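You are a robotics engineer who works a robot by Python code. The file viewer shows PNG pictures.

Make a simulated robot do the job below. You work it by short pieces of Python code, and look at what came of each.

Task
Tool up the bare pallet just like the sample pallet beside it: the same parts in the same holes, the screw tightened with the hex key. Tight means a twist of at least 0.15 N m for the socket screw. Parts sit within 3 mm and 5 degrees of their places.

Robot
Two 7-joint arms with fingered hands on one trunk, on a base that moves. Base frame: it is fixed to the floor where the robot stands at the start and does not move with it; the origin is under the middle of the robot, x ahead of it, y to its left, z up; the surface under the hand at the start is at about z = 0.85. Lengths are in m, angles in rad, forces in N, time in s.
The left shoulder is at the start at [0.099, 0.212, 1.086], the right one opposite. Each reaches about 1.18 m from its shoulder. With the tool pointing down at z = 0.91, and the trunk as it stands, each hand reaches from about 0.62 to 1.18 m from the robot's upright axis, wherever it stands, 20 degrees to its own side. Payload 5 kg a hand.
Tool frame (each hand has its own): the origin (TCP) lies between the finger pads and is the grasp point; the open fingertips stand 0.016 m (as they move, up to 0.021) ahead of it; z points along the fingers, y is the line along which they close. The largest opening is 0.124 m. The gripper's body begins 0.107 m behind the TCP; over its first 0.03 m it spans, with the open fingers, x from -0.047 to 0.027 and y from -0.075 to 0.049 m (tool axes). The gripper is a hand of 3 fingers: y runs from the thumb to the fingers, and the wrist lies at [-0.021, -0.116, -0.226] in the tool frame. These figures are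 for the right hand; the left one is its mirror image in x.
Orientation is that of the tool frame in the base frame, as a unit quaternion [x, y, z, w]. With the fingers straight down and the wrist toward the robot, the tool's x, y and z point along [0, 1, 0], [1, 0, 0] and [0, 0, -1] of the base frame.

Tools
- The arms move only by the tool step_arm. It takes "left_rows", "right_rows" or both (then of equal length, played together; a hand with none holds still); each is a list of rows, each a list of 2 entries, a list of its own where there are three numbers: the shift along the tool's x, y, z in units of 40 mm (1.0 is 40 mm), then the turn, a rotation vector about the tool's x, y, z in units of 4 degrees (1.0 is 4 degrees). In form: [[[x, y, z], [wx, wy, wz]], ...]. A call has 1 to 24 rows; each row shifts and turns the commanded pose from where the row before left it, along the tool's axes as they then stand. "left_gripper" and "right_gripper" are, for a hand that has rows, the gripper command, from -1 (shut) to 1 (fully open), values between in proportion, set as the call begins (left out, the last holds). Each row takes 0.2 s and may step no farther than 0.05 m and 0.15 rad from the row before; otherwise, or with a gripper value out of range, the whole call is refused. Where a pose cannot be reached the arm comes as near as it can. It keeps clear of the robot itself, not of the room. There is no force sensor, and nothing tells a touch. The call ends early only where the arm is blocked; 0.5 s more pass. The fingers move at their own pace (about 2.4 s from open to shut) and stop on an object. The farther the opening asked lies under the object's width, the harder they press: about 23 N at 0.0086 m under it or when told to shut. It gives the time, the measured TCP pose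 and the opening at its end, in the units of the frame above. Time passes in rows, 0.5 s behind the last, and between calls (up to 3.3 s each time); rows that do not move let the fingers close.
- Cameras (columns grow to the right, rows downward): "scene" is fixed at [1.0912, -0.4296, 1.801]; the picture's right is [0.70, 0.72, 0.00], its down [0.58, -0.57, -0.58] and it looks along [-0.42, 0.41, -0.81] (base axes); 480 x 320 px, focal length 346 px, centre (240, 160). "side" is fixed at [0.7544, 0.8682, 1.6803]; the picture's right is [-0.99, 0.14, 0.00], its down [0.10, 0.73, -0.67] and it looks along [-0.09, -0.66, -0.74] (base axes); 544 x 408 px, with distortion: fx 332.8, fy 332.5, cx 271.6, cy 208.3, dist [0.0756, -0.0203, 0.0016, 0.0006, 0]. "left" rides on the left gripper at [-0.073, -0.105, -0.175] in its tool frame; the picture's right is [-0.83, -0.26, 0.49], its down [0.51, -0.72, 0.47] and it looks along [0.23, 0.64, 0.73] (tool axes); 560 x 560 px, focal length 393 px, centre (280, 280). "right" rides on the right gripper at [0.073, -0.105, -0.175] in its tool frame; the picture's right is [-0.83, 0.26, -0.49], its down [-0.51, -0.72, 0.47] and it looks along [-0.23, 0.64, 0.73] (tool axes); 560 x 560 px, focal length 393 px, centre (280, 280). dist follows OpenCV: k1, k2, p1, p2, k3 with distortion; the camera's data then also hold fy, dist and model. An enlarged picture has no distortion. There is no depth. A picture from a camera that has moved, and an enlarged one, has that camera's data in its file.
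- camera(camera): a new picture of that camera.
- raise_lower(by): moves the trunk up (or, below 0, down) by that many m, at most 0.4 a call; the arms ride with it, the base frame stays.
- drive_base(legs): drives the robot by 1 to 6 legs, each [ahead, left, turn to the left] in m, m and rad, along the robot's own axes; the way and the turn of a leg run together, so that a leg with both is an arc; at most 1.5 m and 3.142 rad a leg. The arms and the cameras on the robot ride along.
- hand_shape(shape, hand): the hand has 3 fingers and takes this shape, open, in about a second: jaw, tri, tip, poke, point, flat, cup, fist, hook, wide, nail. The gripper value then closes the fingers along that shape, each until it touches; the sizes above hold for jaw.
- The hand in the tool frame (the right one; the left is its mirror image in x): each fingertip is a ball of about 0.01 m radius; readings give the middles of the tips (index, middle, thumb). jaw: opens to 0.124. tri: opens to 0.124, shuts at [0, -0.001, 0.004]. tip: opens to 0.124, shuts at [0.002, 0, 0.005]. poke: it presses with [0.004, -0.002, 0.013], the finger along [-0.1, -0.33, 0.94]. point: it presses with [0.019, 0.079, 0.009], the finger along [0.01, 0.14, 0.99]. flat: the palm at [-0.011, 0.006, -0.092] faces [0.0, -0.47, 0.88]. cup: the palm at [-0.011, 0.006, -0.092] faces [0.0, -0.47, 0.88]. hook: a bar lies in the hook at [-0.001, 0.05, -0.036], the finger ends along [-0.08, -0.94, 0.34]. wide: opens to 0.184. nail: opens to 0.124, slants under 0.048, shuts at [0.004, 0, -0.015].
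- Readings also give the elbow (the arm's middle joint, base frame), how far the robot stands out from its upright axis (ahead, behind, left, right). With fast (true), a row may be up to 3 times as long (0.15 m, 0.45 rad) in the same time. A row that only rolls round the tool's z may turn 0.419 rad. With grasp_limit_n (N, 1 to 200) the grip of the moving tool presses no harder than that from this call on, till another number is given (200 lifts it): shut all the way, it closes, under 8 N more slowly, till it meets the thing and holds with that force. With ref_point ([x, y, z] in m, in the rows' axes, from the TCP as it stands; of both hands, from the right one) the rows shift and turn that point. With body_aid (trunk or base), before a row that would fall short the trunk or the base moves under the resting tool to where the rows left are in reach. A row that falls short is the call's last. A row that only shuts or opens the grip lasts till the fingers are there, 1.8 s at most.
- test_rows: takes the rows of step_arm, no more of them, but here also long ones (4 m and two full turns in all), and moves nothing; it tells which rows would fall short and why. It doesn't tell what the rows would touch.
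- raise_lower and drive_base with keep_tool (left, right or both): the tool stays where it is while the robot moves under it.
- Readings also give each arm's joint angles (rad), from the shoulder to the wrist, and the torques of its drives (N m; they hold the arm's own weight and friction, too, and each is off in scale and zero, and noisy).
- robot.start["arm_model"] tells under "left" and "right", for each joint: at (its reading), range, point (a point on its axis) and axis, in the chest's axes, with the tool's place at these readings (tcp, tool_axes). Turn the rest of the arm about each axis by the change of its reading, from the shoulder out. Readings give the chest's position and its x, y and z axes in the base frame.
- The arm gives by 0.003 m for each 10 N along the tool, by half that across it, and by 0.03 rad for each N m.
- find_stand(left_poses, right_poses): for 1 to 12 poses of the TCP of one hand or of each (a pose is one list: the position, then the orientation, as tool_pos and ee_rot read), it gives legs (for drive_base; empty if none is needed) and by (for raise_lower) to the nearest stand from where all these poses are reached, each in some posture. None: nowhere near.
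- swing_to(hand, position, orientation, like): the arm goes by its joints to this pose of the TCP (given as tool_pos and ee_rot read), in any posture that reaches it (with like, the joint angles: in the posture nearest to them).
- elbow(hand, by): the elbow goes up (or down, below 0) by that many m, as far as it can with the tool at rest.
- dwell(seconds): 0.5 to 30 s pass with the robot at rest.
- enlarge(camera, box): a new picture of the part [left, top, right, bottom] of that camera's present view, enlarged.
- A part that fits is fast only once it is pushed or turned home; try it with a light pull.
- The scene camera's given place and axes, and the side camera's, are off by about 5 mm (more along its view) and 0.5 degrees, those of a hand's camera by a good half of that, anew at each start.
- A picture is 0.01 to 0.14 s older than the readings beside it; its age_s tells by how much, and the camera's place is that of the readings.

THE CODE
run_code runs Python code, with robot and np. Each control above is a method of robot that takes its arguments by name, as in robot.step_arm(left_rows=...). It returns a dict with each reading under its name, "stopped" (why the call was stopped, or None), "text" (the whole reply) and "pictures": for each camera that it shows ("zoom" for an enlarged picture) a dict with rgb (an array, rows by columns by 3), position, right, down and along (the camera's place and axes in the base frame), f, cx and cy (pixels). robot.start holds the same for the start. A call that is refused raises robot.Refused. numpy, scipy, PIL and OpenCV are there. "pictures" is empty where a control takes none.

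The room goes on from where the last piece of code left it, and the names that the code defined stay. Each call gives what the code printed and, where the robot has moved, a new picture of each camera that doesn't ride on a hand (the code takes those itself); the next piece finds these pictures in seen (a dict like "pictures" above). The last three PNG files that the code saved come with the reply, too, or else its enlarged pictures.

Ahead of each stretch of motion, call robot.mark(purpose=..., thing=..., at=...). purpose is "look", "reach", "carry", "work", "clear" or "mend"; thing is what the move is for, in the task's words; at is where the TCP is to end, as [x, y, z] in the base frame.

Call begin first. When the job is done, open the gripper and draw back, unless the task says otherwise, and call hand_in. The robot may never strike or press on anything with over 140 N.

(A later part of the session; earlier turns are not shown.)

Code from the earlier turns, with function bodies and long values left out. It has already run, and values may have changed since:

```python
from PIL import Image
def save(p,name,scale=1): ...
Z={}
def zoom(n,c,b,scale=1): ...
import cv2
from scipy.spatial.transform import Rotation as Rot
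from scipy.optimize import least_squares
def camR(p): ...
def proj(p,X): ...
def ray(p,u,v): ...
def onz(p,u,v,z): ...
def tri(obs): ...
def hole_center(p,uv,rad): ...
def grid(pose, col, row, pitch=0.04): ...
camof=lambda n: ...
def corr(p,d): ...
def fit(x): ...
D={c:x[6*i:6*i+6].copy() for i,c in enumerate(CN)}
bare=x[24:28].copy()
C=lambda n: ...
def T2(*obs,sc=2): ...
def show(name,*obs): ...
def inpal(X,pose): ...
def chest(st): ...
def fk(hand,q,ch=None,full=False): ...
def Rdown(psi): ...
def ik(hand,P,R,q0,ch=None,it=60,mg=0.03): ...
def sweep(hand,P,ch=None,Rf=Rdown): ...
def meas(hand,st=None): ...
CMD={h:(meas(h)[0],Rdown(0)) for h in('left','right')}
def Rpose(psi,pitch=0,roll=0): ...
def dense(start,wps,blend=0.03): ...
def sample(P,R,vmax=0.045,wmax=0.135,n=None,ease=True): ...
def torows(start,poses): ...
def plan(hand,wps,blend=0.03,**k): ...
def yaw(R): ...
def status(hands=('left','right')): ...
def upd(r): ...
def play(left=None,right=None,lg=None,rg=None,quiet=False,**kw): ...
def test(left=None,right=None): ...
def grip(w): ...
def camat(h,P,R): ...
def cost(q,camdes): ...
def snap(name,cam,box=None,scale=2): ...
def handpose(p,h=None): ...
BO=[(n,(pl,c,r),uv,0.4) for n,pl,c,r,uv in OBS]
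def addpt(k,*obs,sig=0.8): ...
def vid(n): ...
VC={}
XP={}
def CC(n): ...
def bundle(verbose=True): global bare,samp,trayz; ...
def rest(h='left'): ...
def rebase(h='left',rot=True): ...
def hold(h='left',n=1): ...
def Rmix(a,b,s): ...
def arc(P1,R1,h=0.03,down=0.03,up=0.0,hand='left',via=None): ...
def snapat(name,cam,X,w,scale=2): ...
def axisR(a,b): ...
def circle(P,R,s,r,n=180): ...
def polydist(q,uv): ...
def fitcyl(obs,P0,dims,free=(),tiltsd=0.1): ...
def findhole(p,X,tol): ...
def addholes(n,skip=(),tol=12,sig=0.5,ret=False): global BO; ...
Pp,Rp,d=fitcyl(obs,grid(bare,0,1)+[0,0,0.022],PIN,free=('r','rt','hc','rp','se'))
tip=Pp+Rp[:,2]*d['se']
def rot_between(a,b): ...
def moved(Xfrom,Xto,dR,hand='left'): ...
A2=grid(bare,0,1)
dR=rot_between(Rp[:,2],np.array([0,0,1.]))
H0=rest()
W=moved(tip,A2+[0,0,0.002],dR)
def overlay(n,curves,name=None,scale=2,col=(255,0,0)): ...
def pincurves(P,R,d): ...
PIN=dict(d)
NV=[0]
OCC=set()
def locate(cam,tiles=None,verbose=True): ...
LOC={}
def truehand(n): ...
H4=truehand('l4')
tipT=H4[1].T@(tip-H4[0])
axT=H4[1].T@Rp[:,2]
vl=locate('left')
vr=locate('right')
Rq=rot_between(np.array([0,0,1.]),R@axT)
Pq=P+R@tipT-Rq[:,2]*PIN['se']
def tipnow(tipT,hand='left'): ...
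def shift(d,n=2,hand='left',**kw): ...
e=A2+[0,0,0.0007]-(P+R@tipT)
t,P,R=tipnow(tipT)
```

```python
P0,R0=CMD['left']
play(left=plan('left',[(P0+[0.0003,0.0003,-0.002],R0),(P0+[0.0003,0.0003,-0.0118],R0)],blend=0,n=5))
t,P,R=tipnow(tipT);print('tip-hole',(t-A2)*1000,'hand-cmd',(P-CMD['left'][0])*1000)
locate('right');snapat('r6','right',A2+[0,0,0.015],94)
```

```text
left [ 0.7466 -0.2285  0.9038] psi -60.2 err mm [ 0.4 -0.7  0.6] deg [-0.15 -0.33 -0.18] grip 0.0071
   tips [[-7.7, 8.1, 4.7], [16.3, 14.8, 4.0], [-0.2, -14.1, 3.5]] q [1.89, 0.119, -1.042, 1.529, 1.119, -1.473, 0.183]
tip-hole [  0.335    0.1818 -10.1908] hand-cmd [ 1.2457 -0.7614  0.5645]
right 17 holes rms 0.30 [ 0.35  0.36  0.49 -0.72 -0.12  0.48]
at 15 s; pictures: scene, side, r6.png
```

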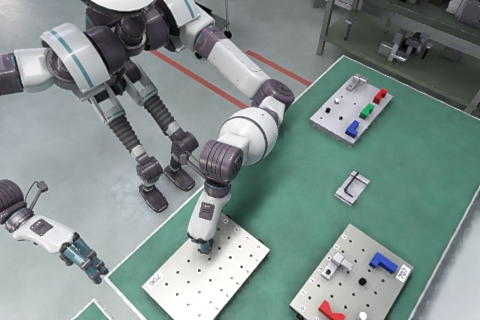

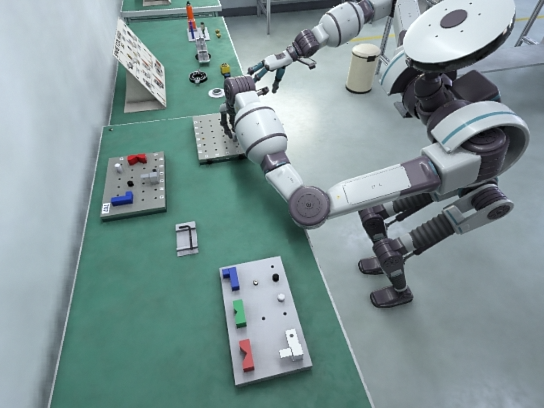

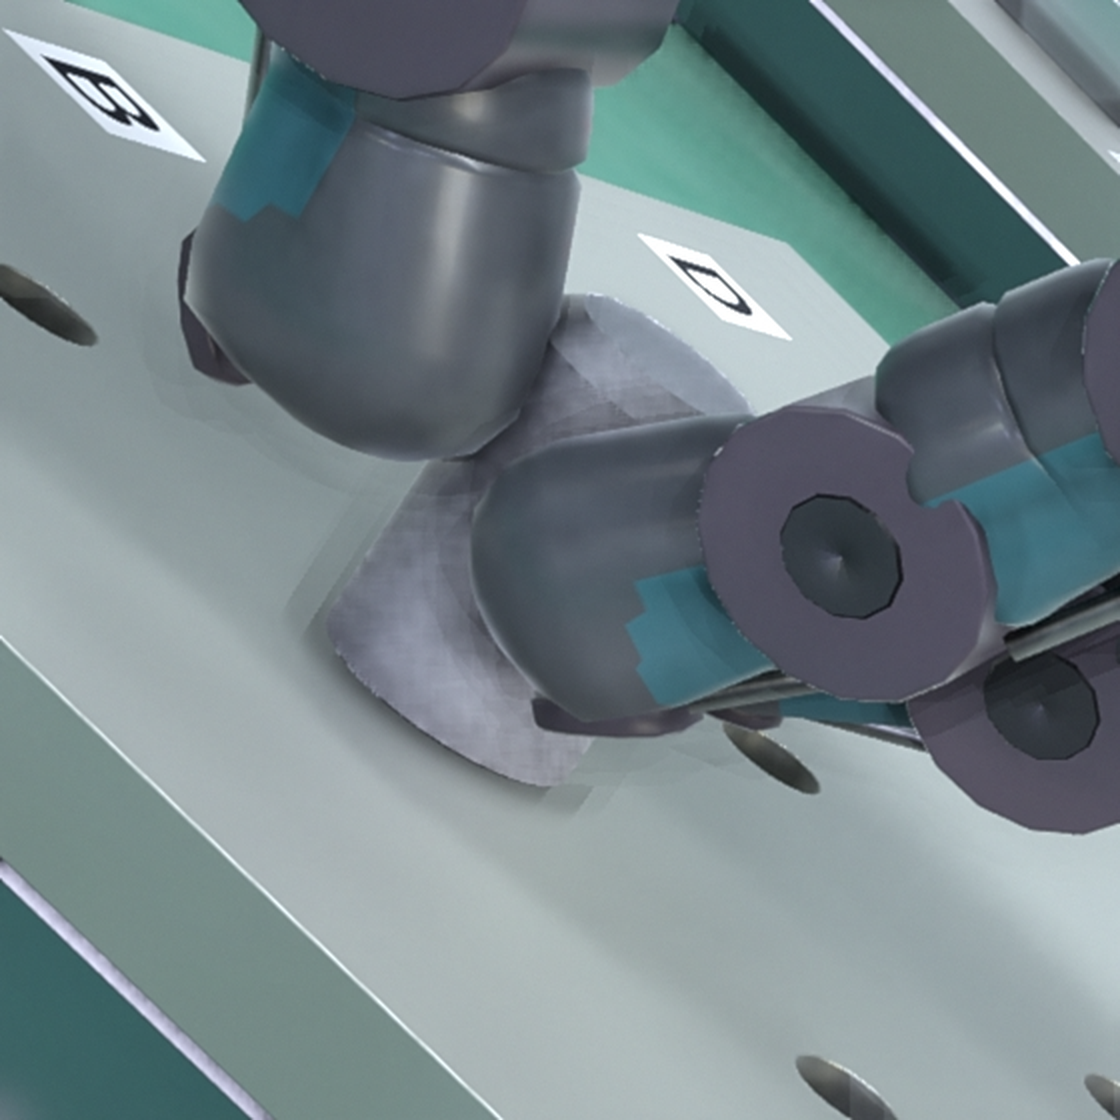

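```python
OCC.add((0,1))
for n,k,h,s in LOC[vl]+LOC[vr]:BO.append((n,k,h,s))
bundle(False);print({k:XP[k] for k in('black','screw','clamphole')})
robot.mark(purpose='clear',thing='tall white pin',at=(CMD['left'][0]+[0,0,0.05]).tolist())
play(left=hold(),lg=grip(0.034),quiet=True)
Rg=Rpose(0);Pg=np.array([*XP['black'][:2],0.925])-Rg@[0.0045,0.0015,0]
pl=plan('left',arc(Pg,Rg,h=0.02,down=0.03,up=0.06),blend=0.03);print(len(pl))
robot.mark(purpose='reach',thing='black button',at=(Pg-[0,0,0.036]).tolist())
play(left=pl)
snap('l7','left',None,0);snapat('l7z','left',XP['black'],200);snapat('r7','right',A2+[0,0,0.015],94)
locate('right');overlay('r7',pincurves(grid(bare,0,1),np.eye(3),PIN))
overlay('l7z',[circle(XP['black'],np.eye(3),0,0.0065),circle(XP['black'],np.eye(3),-0.0025,0.009),circle(XP['black'],np.eye(3),-0.016,0.009)])
```

```text
rms 0.38 bare [ 0.7476 -0.1863  0.8773  0.0998] 5.72 sd [0.0005 0.0007 0.001  0.0011] trayz 0.8726
{'black': array([0.6817, 0.4052, 0.888 ]), 'screw': array([0.7364, 0.4103, 0.8812]), 'clamphole': array([0.6671, 0.5649, 0.8848])}
18
left [0.6802 0.399  0.9254] psi 0.0 err mm [ 0.  -1.7  0.4] deg [-0.16  0.    0.  ] grip 0.0352
   tips [[-7.7, 27.0, 4.8], [16.3, 27.5, 4.4], [-0.7, -28.9, 3.5]] q [1.466, 1.311, -0.583, 2.117, 1.147, -1.386, 0.688]
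right 21 holes rms 0.28 [ 0.24  0.37  0.61 -0.5  -0.14  0.46]
at 20 s; pictures: scene, side, r7.png, l7z.png
```

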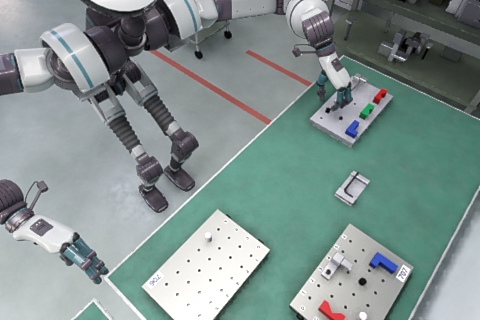

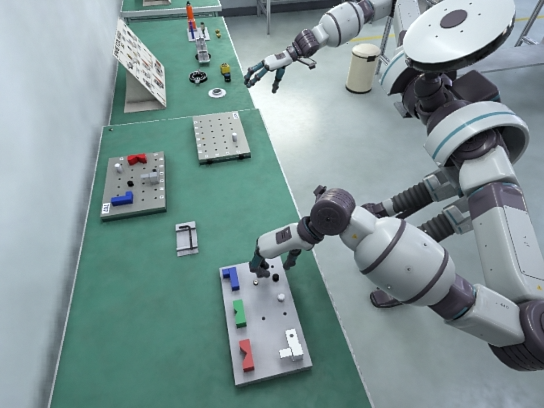

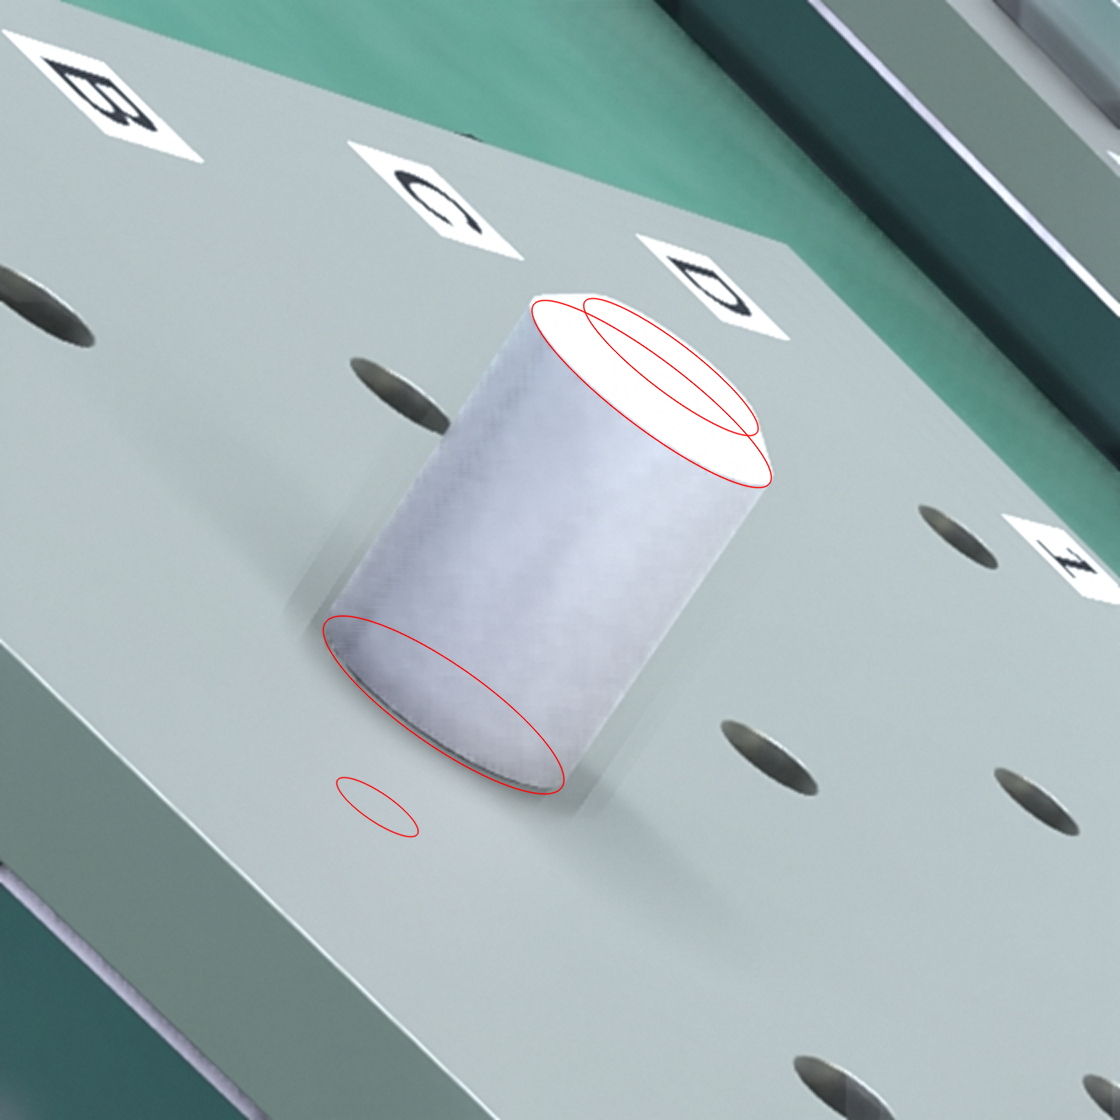

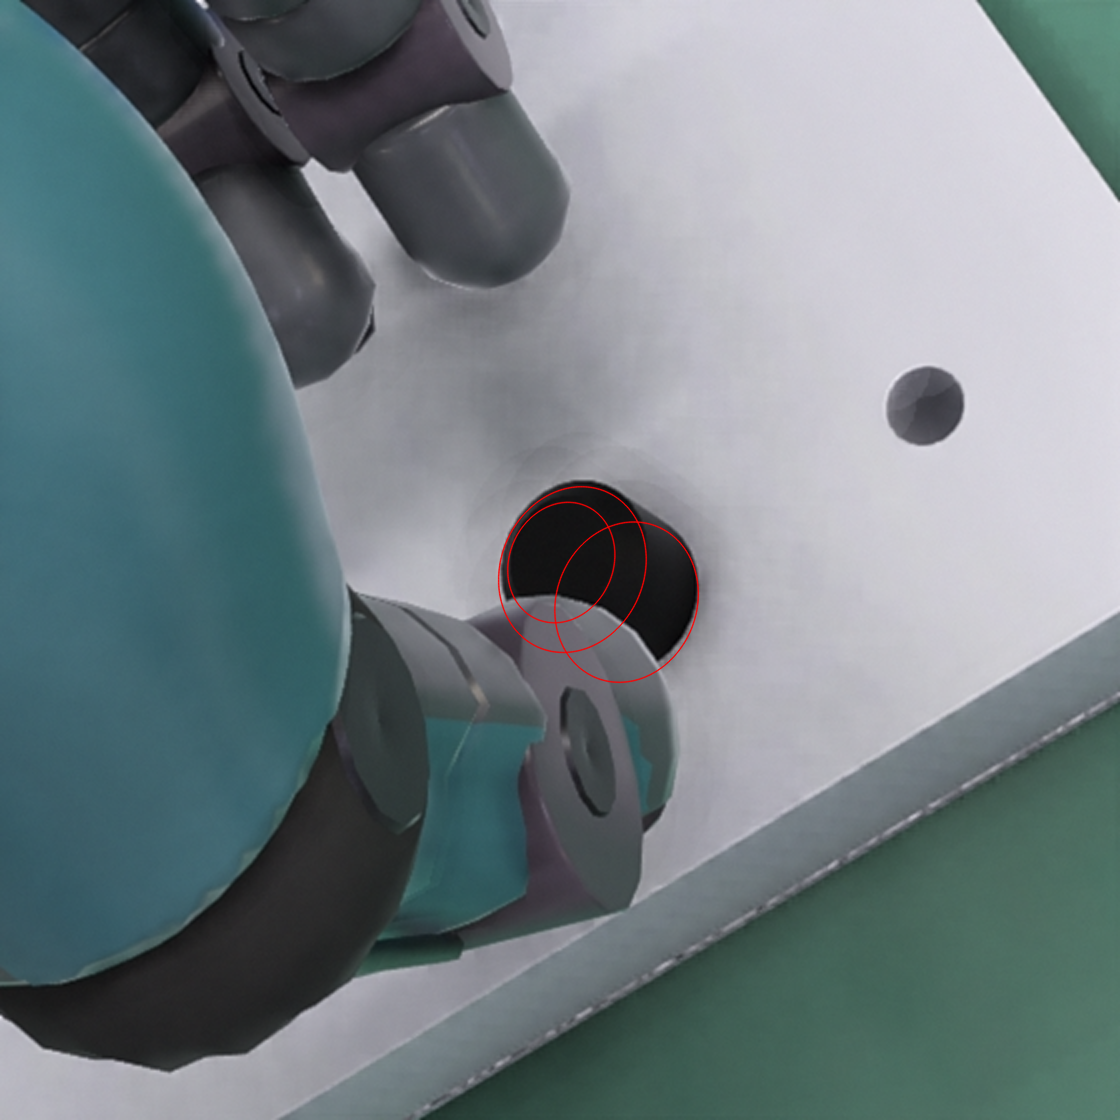

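```python
addpt('h1',('l7z',925.5,405.5))
rebase('left',False)
Pg=np.array([*(XP['black'][:2]+[0.0004,-0.0003]),0.8888])-Rg@[0.0045,0.0015,0]
play(left=plan('left',[(Pg,Rg)],vmax=0.014))
play(left=hold(),lg=-1,grasp_limit_n=7)
P,R=rest();print(P,(P-CMD['left'][0])*1000)
snap('l8','left',[190,270,370,450]);snapat('d8','side',XP['black'],60)
```

```text
rebase left [ 0.84 -1.2   0.07] [-0.07 -0.17 -0.03]
left [0.6798 0.3999 0.8903] psi 0.0 err mm [-0.8 -0.5  1.5] deg [-0.24 -0.24 -0.  ] grip 0.0353
   tips [[-8.0, 25.0, 4.2], [16.3, 27.5, 4.4], [-0.7, -28.9, 3.5]] q [1.407, 1.337, -0.618, 2.126, 1.103, -1.3, 0.71]
left [0.6791 0.4007 0.8909] psi -0.1 err mm [-1.5  0.3  2.1] deg [-0.24 -0.08 -0.08] grip 0.0057
   tips [[-8.2, 12.5, 6.5], [15.7, 15.1, 5.8], [0.1, -20.4, 4.9]] q [1.408, 1.335, -0.616, 2.124, 1.108, -1.306, 0.707]
[0.6788 0.4014 0.891 ] [-1.7432  0.9733  2.2475]
at 23 s; pictures: scene, side, l8.png, d8.png
```

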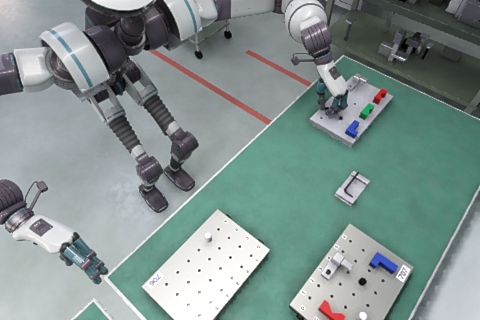

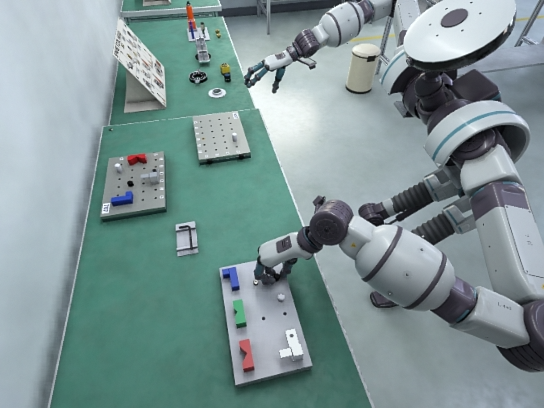

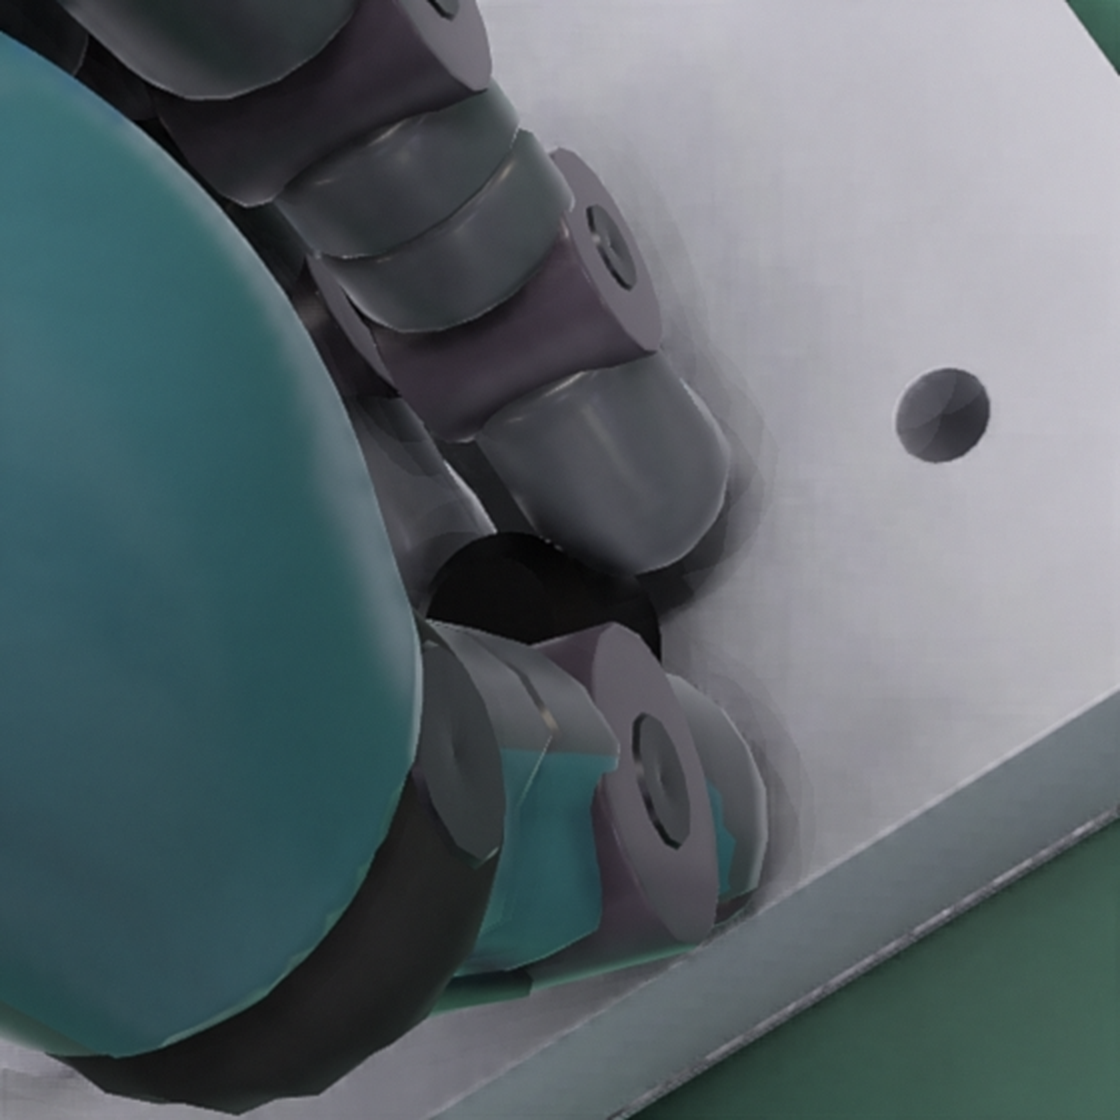

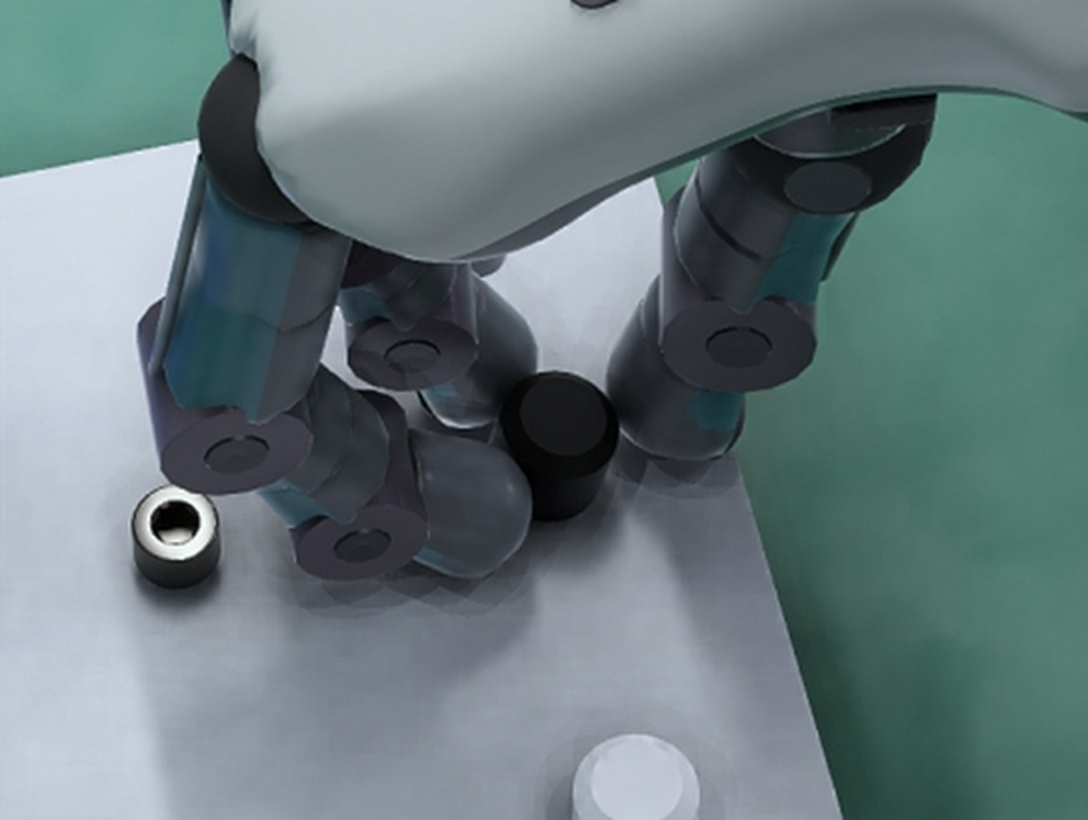

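```python
shift([0,0,0.0025],n=3);status(['left'])
P,R=rest();print(P,(P-CMD['left'][0])*1000)
snap('l8','left',[190,270,370,450]);snapat('d8','side',XP['black'],60)
```

```text
left [0.6795 0.4011 0.8904] psi -0.1 err mm [-1.1  0.7 -0.9] deg [-0.16 -0.   -0.08] grip 0.0034
   tips [[-8.0, 9.5, 4.9], [15.2, 15.8, 6.2], [0.4, -14.9, 3.5]] q [1.408, 1.335, -0.616, 2.124, 1.108, -1.306, 0.707]
[0.6798 0.4018 0.8908] [-0.7806  1.4361 -0.4588]
at 24 s; pictures: scene, side, l8.png, d8.png
```

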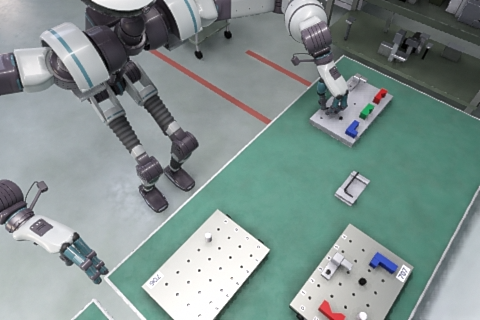

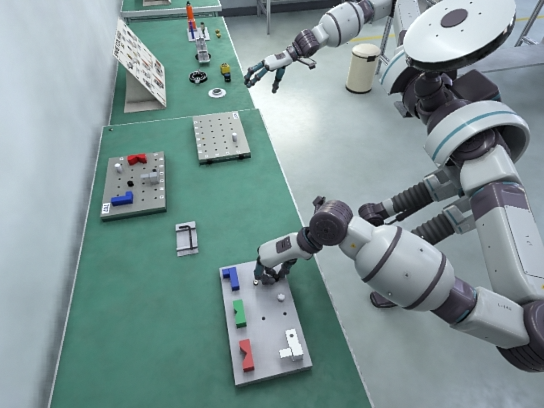

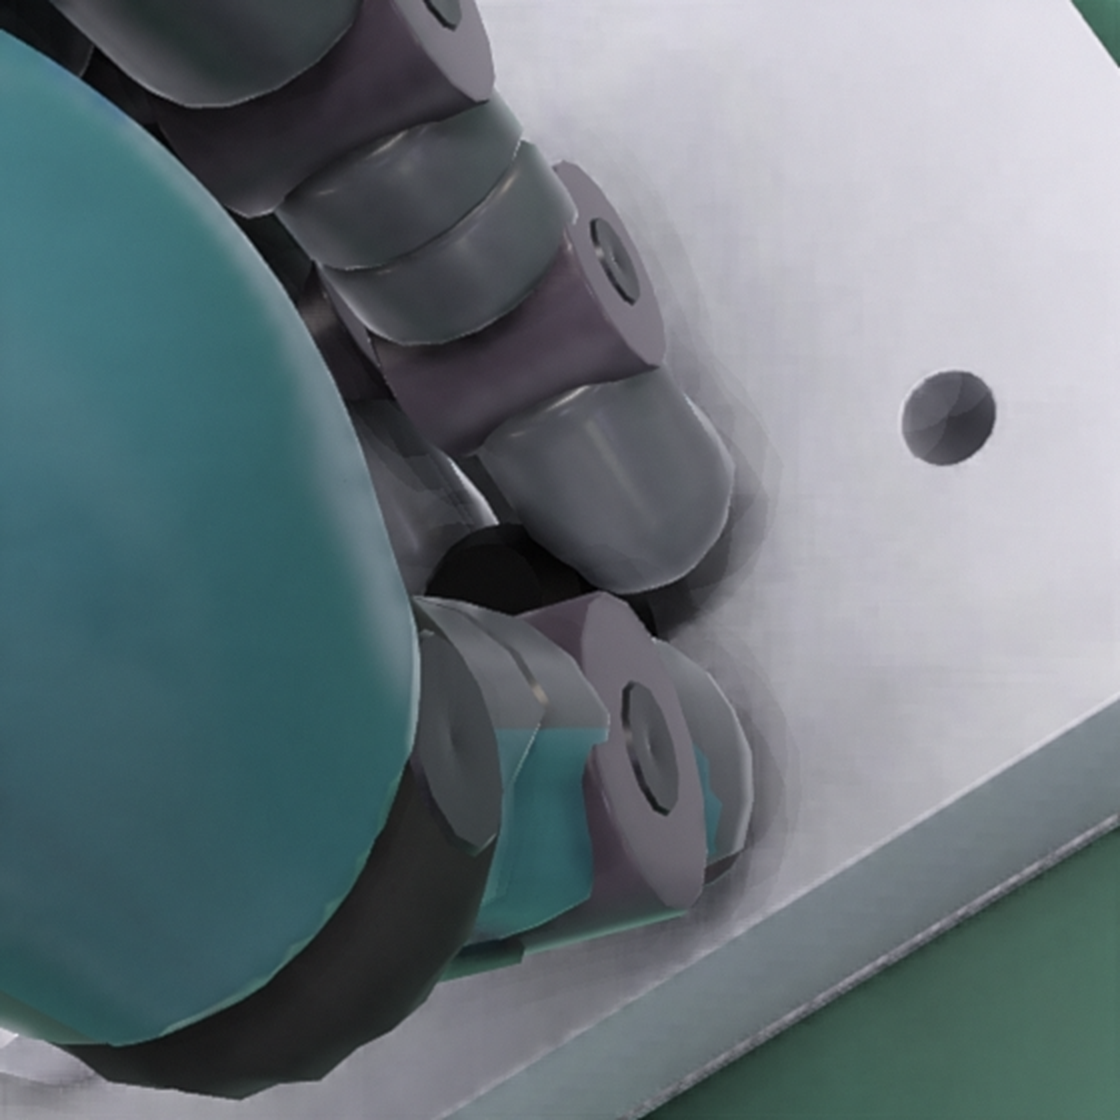

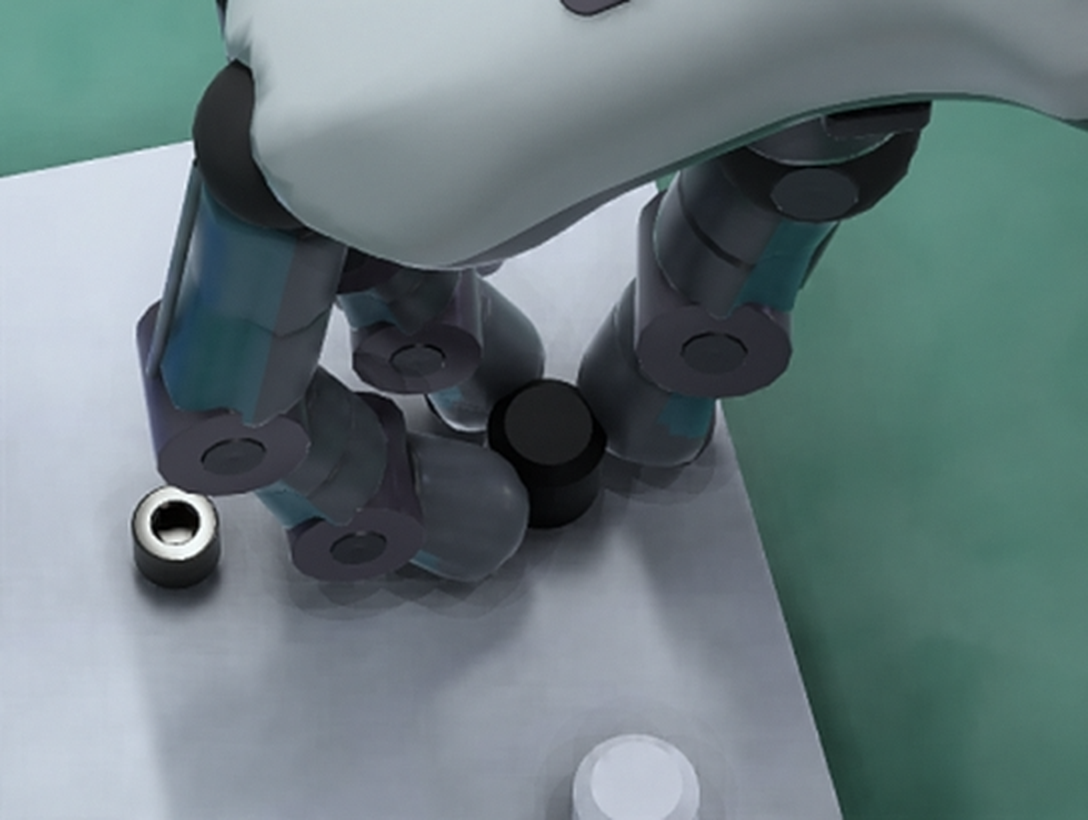

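```python
B4=grid(bare,1,3)
robot.mark(purpose='carry',thing='black button',at=(B4+[0,0,0.017]).tolist())
play(left=plan('left',[(CMD['left'][0]+[0,0,0.04],Rg)],vmax=0.011))
snap('l9','left',[190,270,370,450]);snapat('s9','scene',XP['black']+[0,0,0.02],60)
```

```text
left [0.6804 0.401  0.9302] psi -0.1 err mm [-0.2  0.6 -1.1] deg [-0.24 -0.08 -0.08] grip 0.0038
   tips [[-9.4, 9.9, 4.5], [16.2, 15.5, 5.7], [0.4, -14.9, 3.5]] q [1.471, 1.314, -0.583, 2.114, 1.154, -1.388, 0.684]
at 25 s; pictures: scene, side, l9.png, s9.png
```

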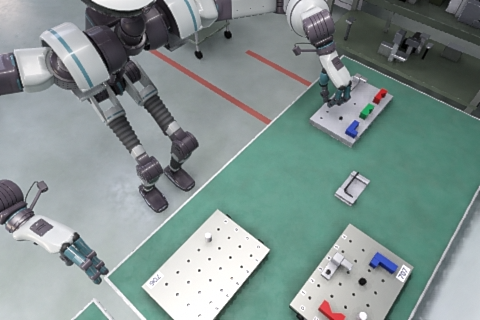

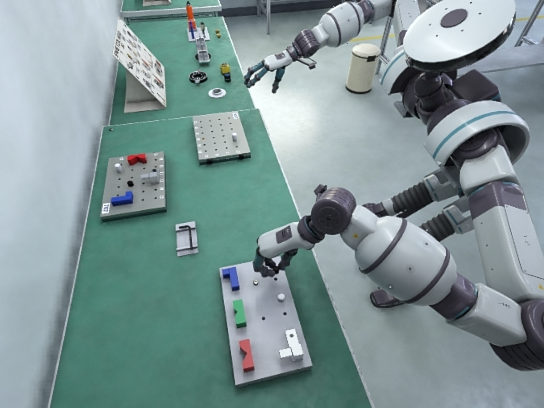

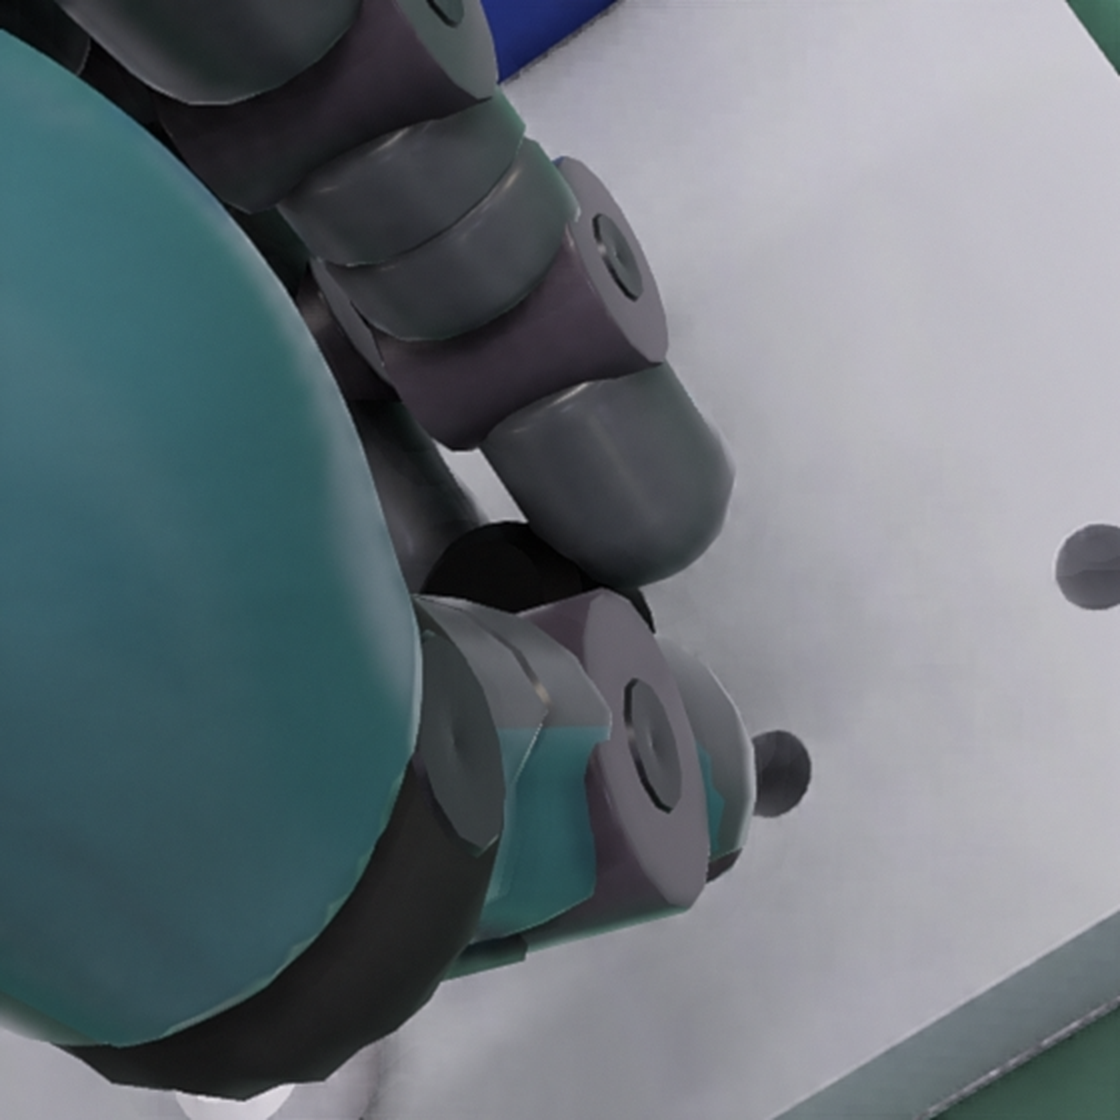

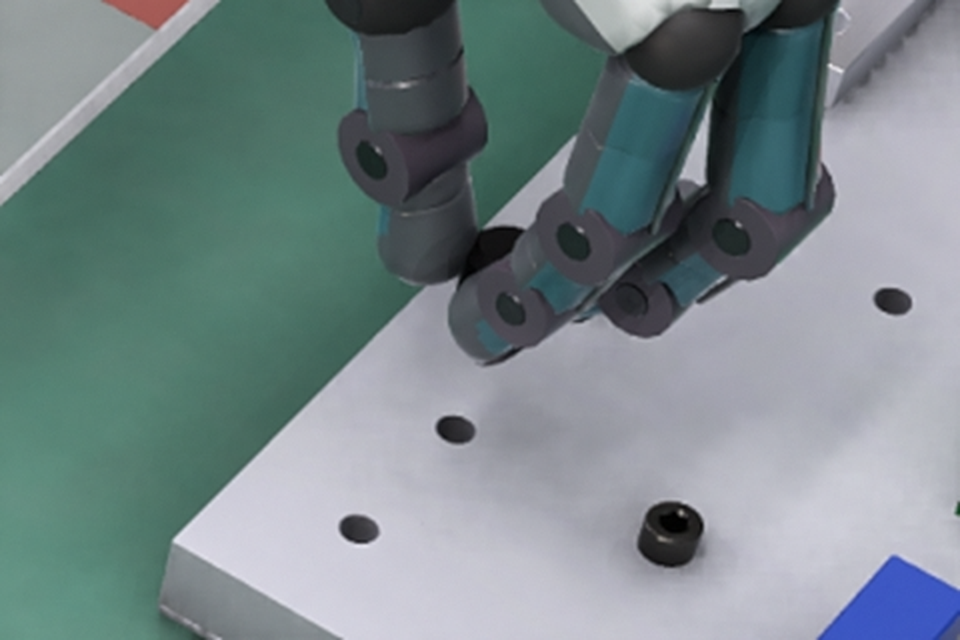

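```python
R1=Rpose(-65);P1=B4+[0,0,0.0325]-R1@[0.0045,0.0025,0]
pl=plan('left',arc(P1,R1,h=0.03,down=0.05),blend=0.03);print(len(pl))
play(left=pl)
vl=locate('left');vr=locate('right')
snapat('r10','right',B4+[0,0,0.015],94);snapat('l10','left',B4+[0,0,0.025],100)
```

```text
19
left [ 0.7938 -0.2995  0.9101] psi -65.0 err mm [-0.4  1.8  0.3] deg [-0.2  -0.16 -0.04] grip 0.0062
   tips [[-9.0, 9.4, 3.8], [16.5, 14.6, 4.2], [0.4, -14.9, 3.5]] q [1.92, -0.014, -1.031, 1.3, 1.114, -1.339, 0.003]
left 8 holes rms 0.97 [-0.77  1.41 -0.54 -0.12  0.05  1.66]
right 19 holes rms 0.40 [-0.27 -0.74 -0.35  1.72 -1.42 -1.04]
at 29 s; pictures: scene, side, r10.png, l10.png
```

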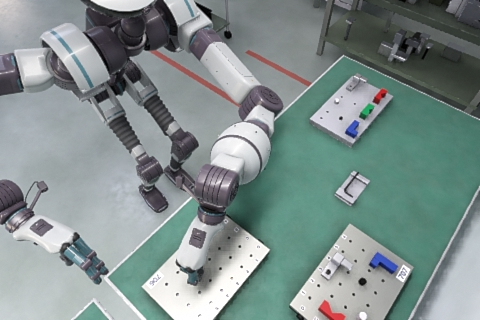

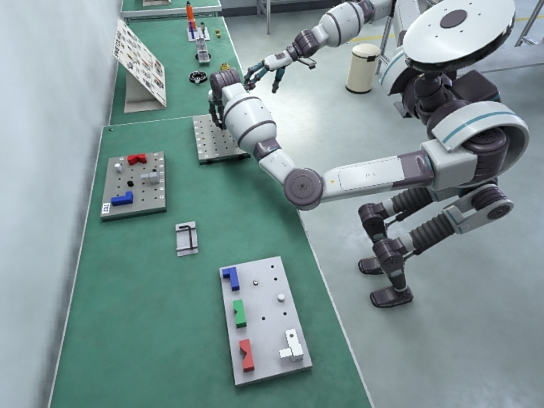

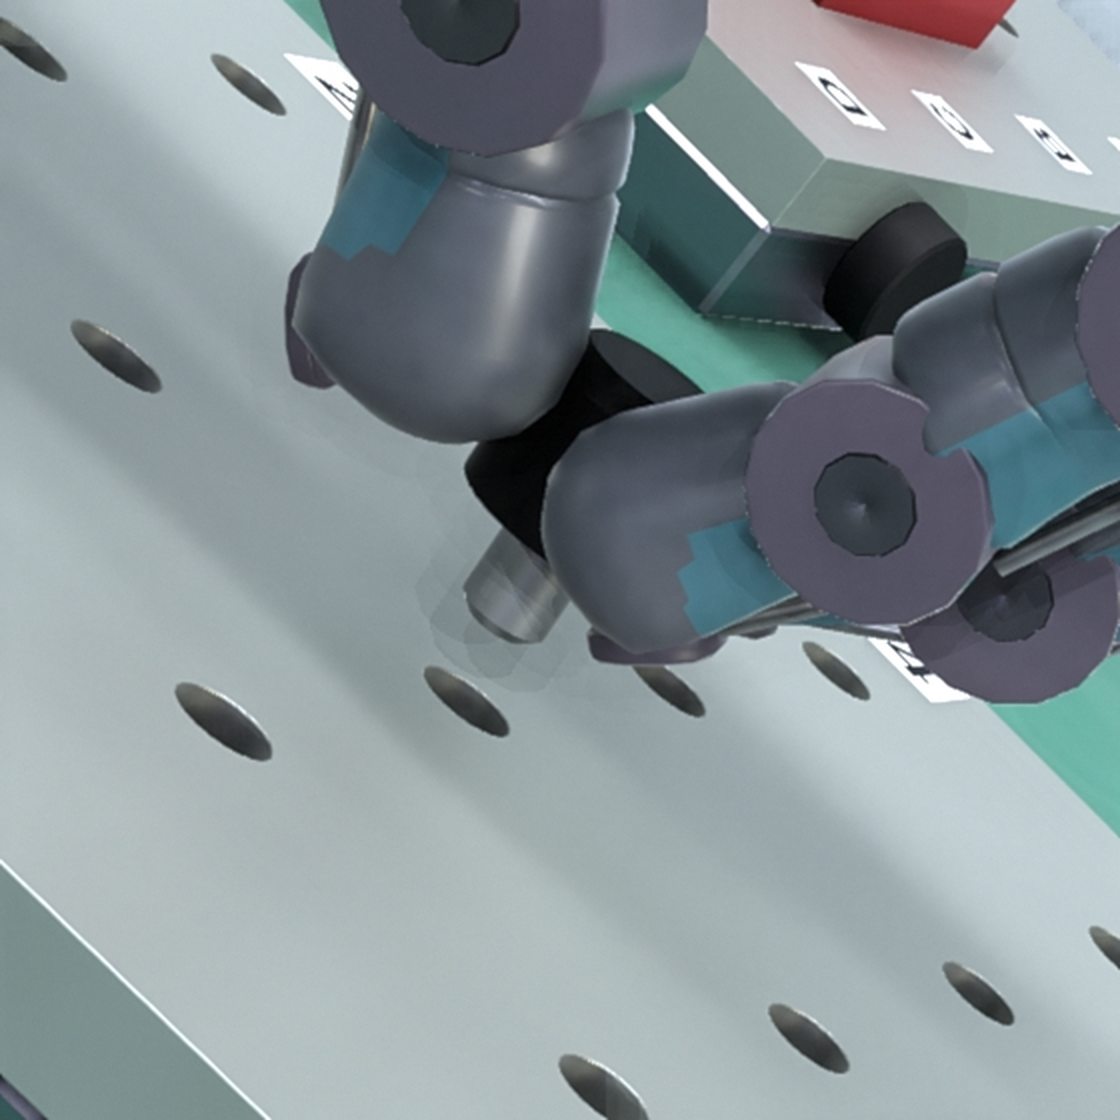

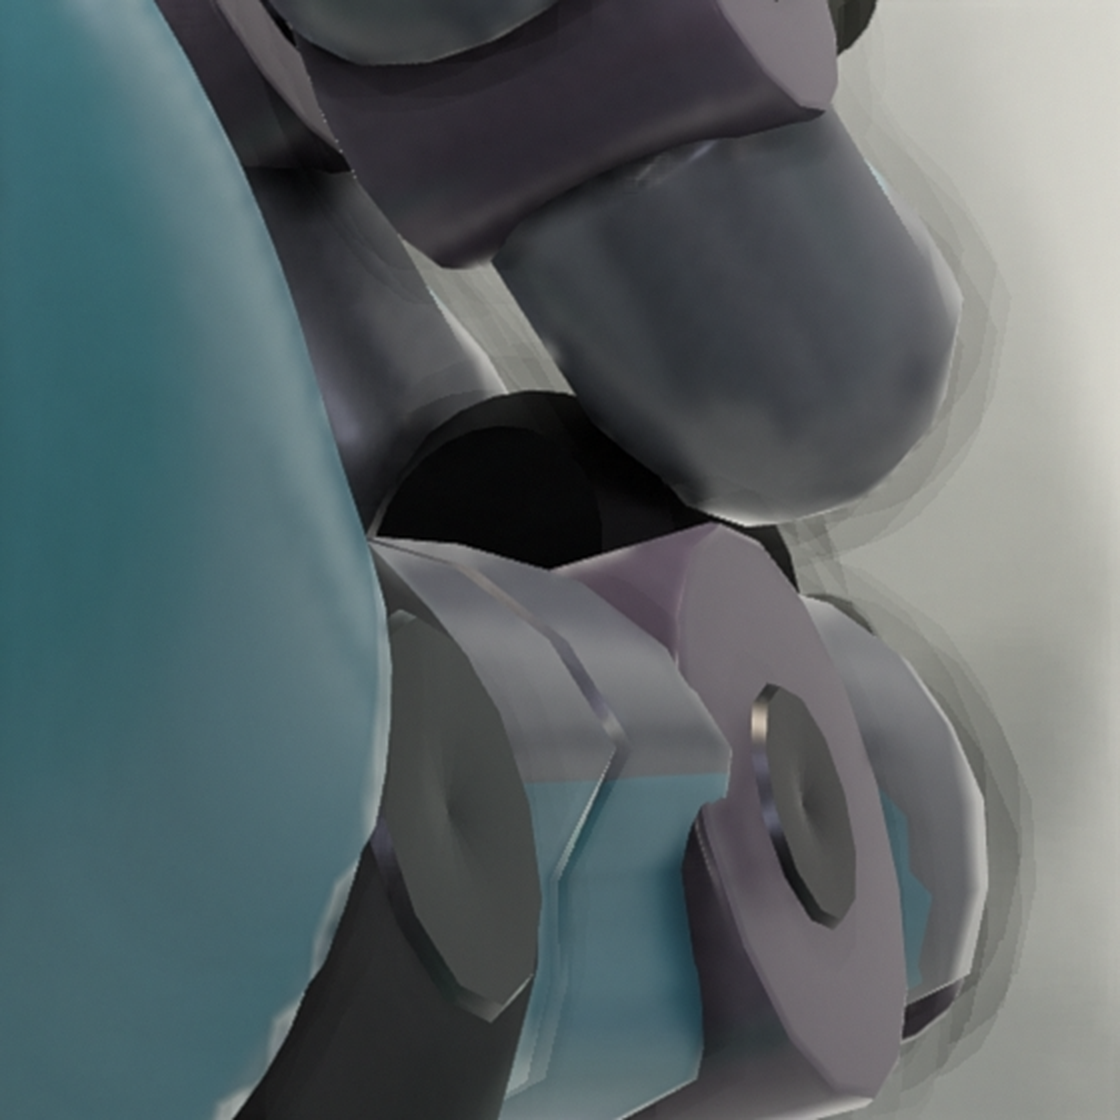

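```python
def refit(base,sp=0.001,sr=0.002):
    cam=Z[base]['cam'];ob=LOC[base]
    def f(d):
        return np.r_[np.concatenate([(proj(corr(Z[n],D[cam]+d),grid(bare,*k[1:]))[0]-h)/s for n,k,h,s in ob]+[np.zeros(0)]),d/np.array([sp]*3+[sr]*3)]
    s=least_squares(f,np.zeros(6),x_scale=0.001);VC[vid(base)]=s.x
    return '%s %d holes rms %.2f %s'%(cam,len(ob),np.sqrt(np.mean(s.fun**2)),(s.x*1000).round(2))
_loc=locate
def locate(cam,verbose=True):
    b=_loc(cam,verbose=False);t=refit(b)
    if verbose:print(t)
    return b
print(refit(vl));print(refit(vr))
BUT=dict(PIN,h=0.016,hc=0.0135,r=0.009,rt=0.0065)
obs=[('r10','sil','r',[(480,443),(467,462)]),('r10','circ',('z0','r'),[(468,480),(497,520),(538,553)]),
('r10','circ',('h','rt'),[(600,329),(640,345),(675,370),(700,391),(610,365),(650,398)]),('r10','sil','rp',[(500,532),(467,582),(570,601),(546,636)]),('r10','circ',('se','re'),[(480,622),(500,636),(520,642)]),
('l10','circ',('h','rt'),[(420,455),(460,432),(510,426),(560,446),(590,485),(601,530)]),('l10','circ',('hc','r'),[(470,405),(510,393),(560,393)]),('l10','circ',('z0','r'),[(778,529),(792,560),(799,592)])]
Pp,Rp,d=fitcyl(obs,B4+[0,0,0.016],BUT,free=('h','hc'))
B4=grid(bare,1,3);tip=Pp+Rp[:,2]*d['se'];print('tip-hole mm',(tip-B4)*1000)
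H=truehand(vl);tipT=H[1].T@(tip-H[0]);axT=H[1].T@Rp[:,2];print(tipT,axT,'hand-cmd',(H[0]-CMD['left'][0])*1000)
for n in('r10','l10'):overlay(n,pincurves(Pp,Rp,d)+[circle(B4,np.eye(3),0,0.004)])
```

```text
left 8 holes rms 0.70 [-0.95  1.42 -0.57 -0.08  0.71  1.53]
right 19 holes rms 0.28 [-0.31 -0.82 -0.42  1.54 -1.3  -1.12]
rms(0.1mm) 0.99 P [ 0.7999 -0.2986  0.8942] axis [-0.0121  0.0591  0.9982] sd [0.0001 0.     0.0001 0.0047 0.0049] {'h': 15.61, 'hc': 13.13}
tip-hole mm [0.6194 2.5307 6.9098]
[0.0049 0.0022 0.0257] [ 0.0169 -0.057  -0.9982] hand-cmd [0.3089 2.0758 0.0825]
at 29 s; pictures: r10.png, l10.png
```

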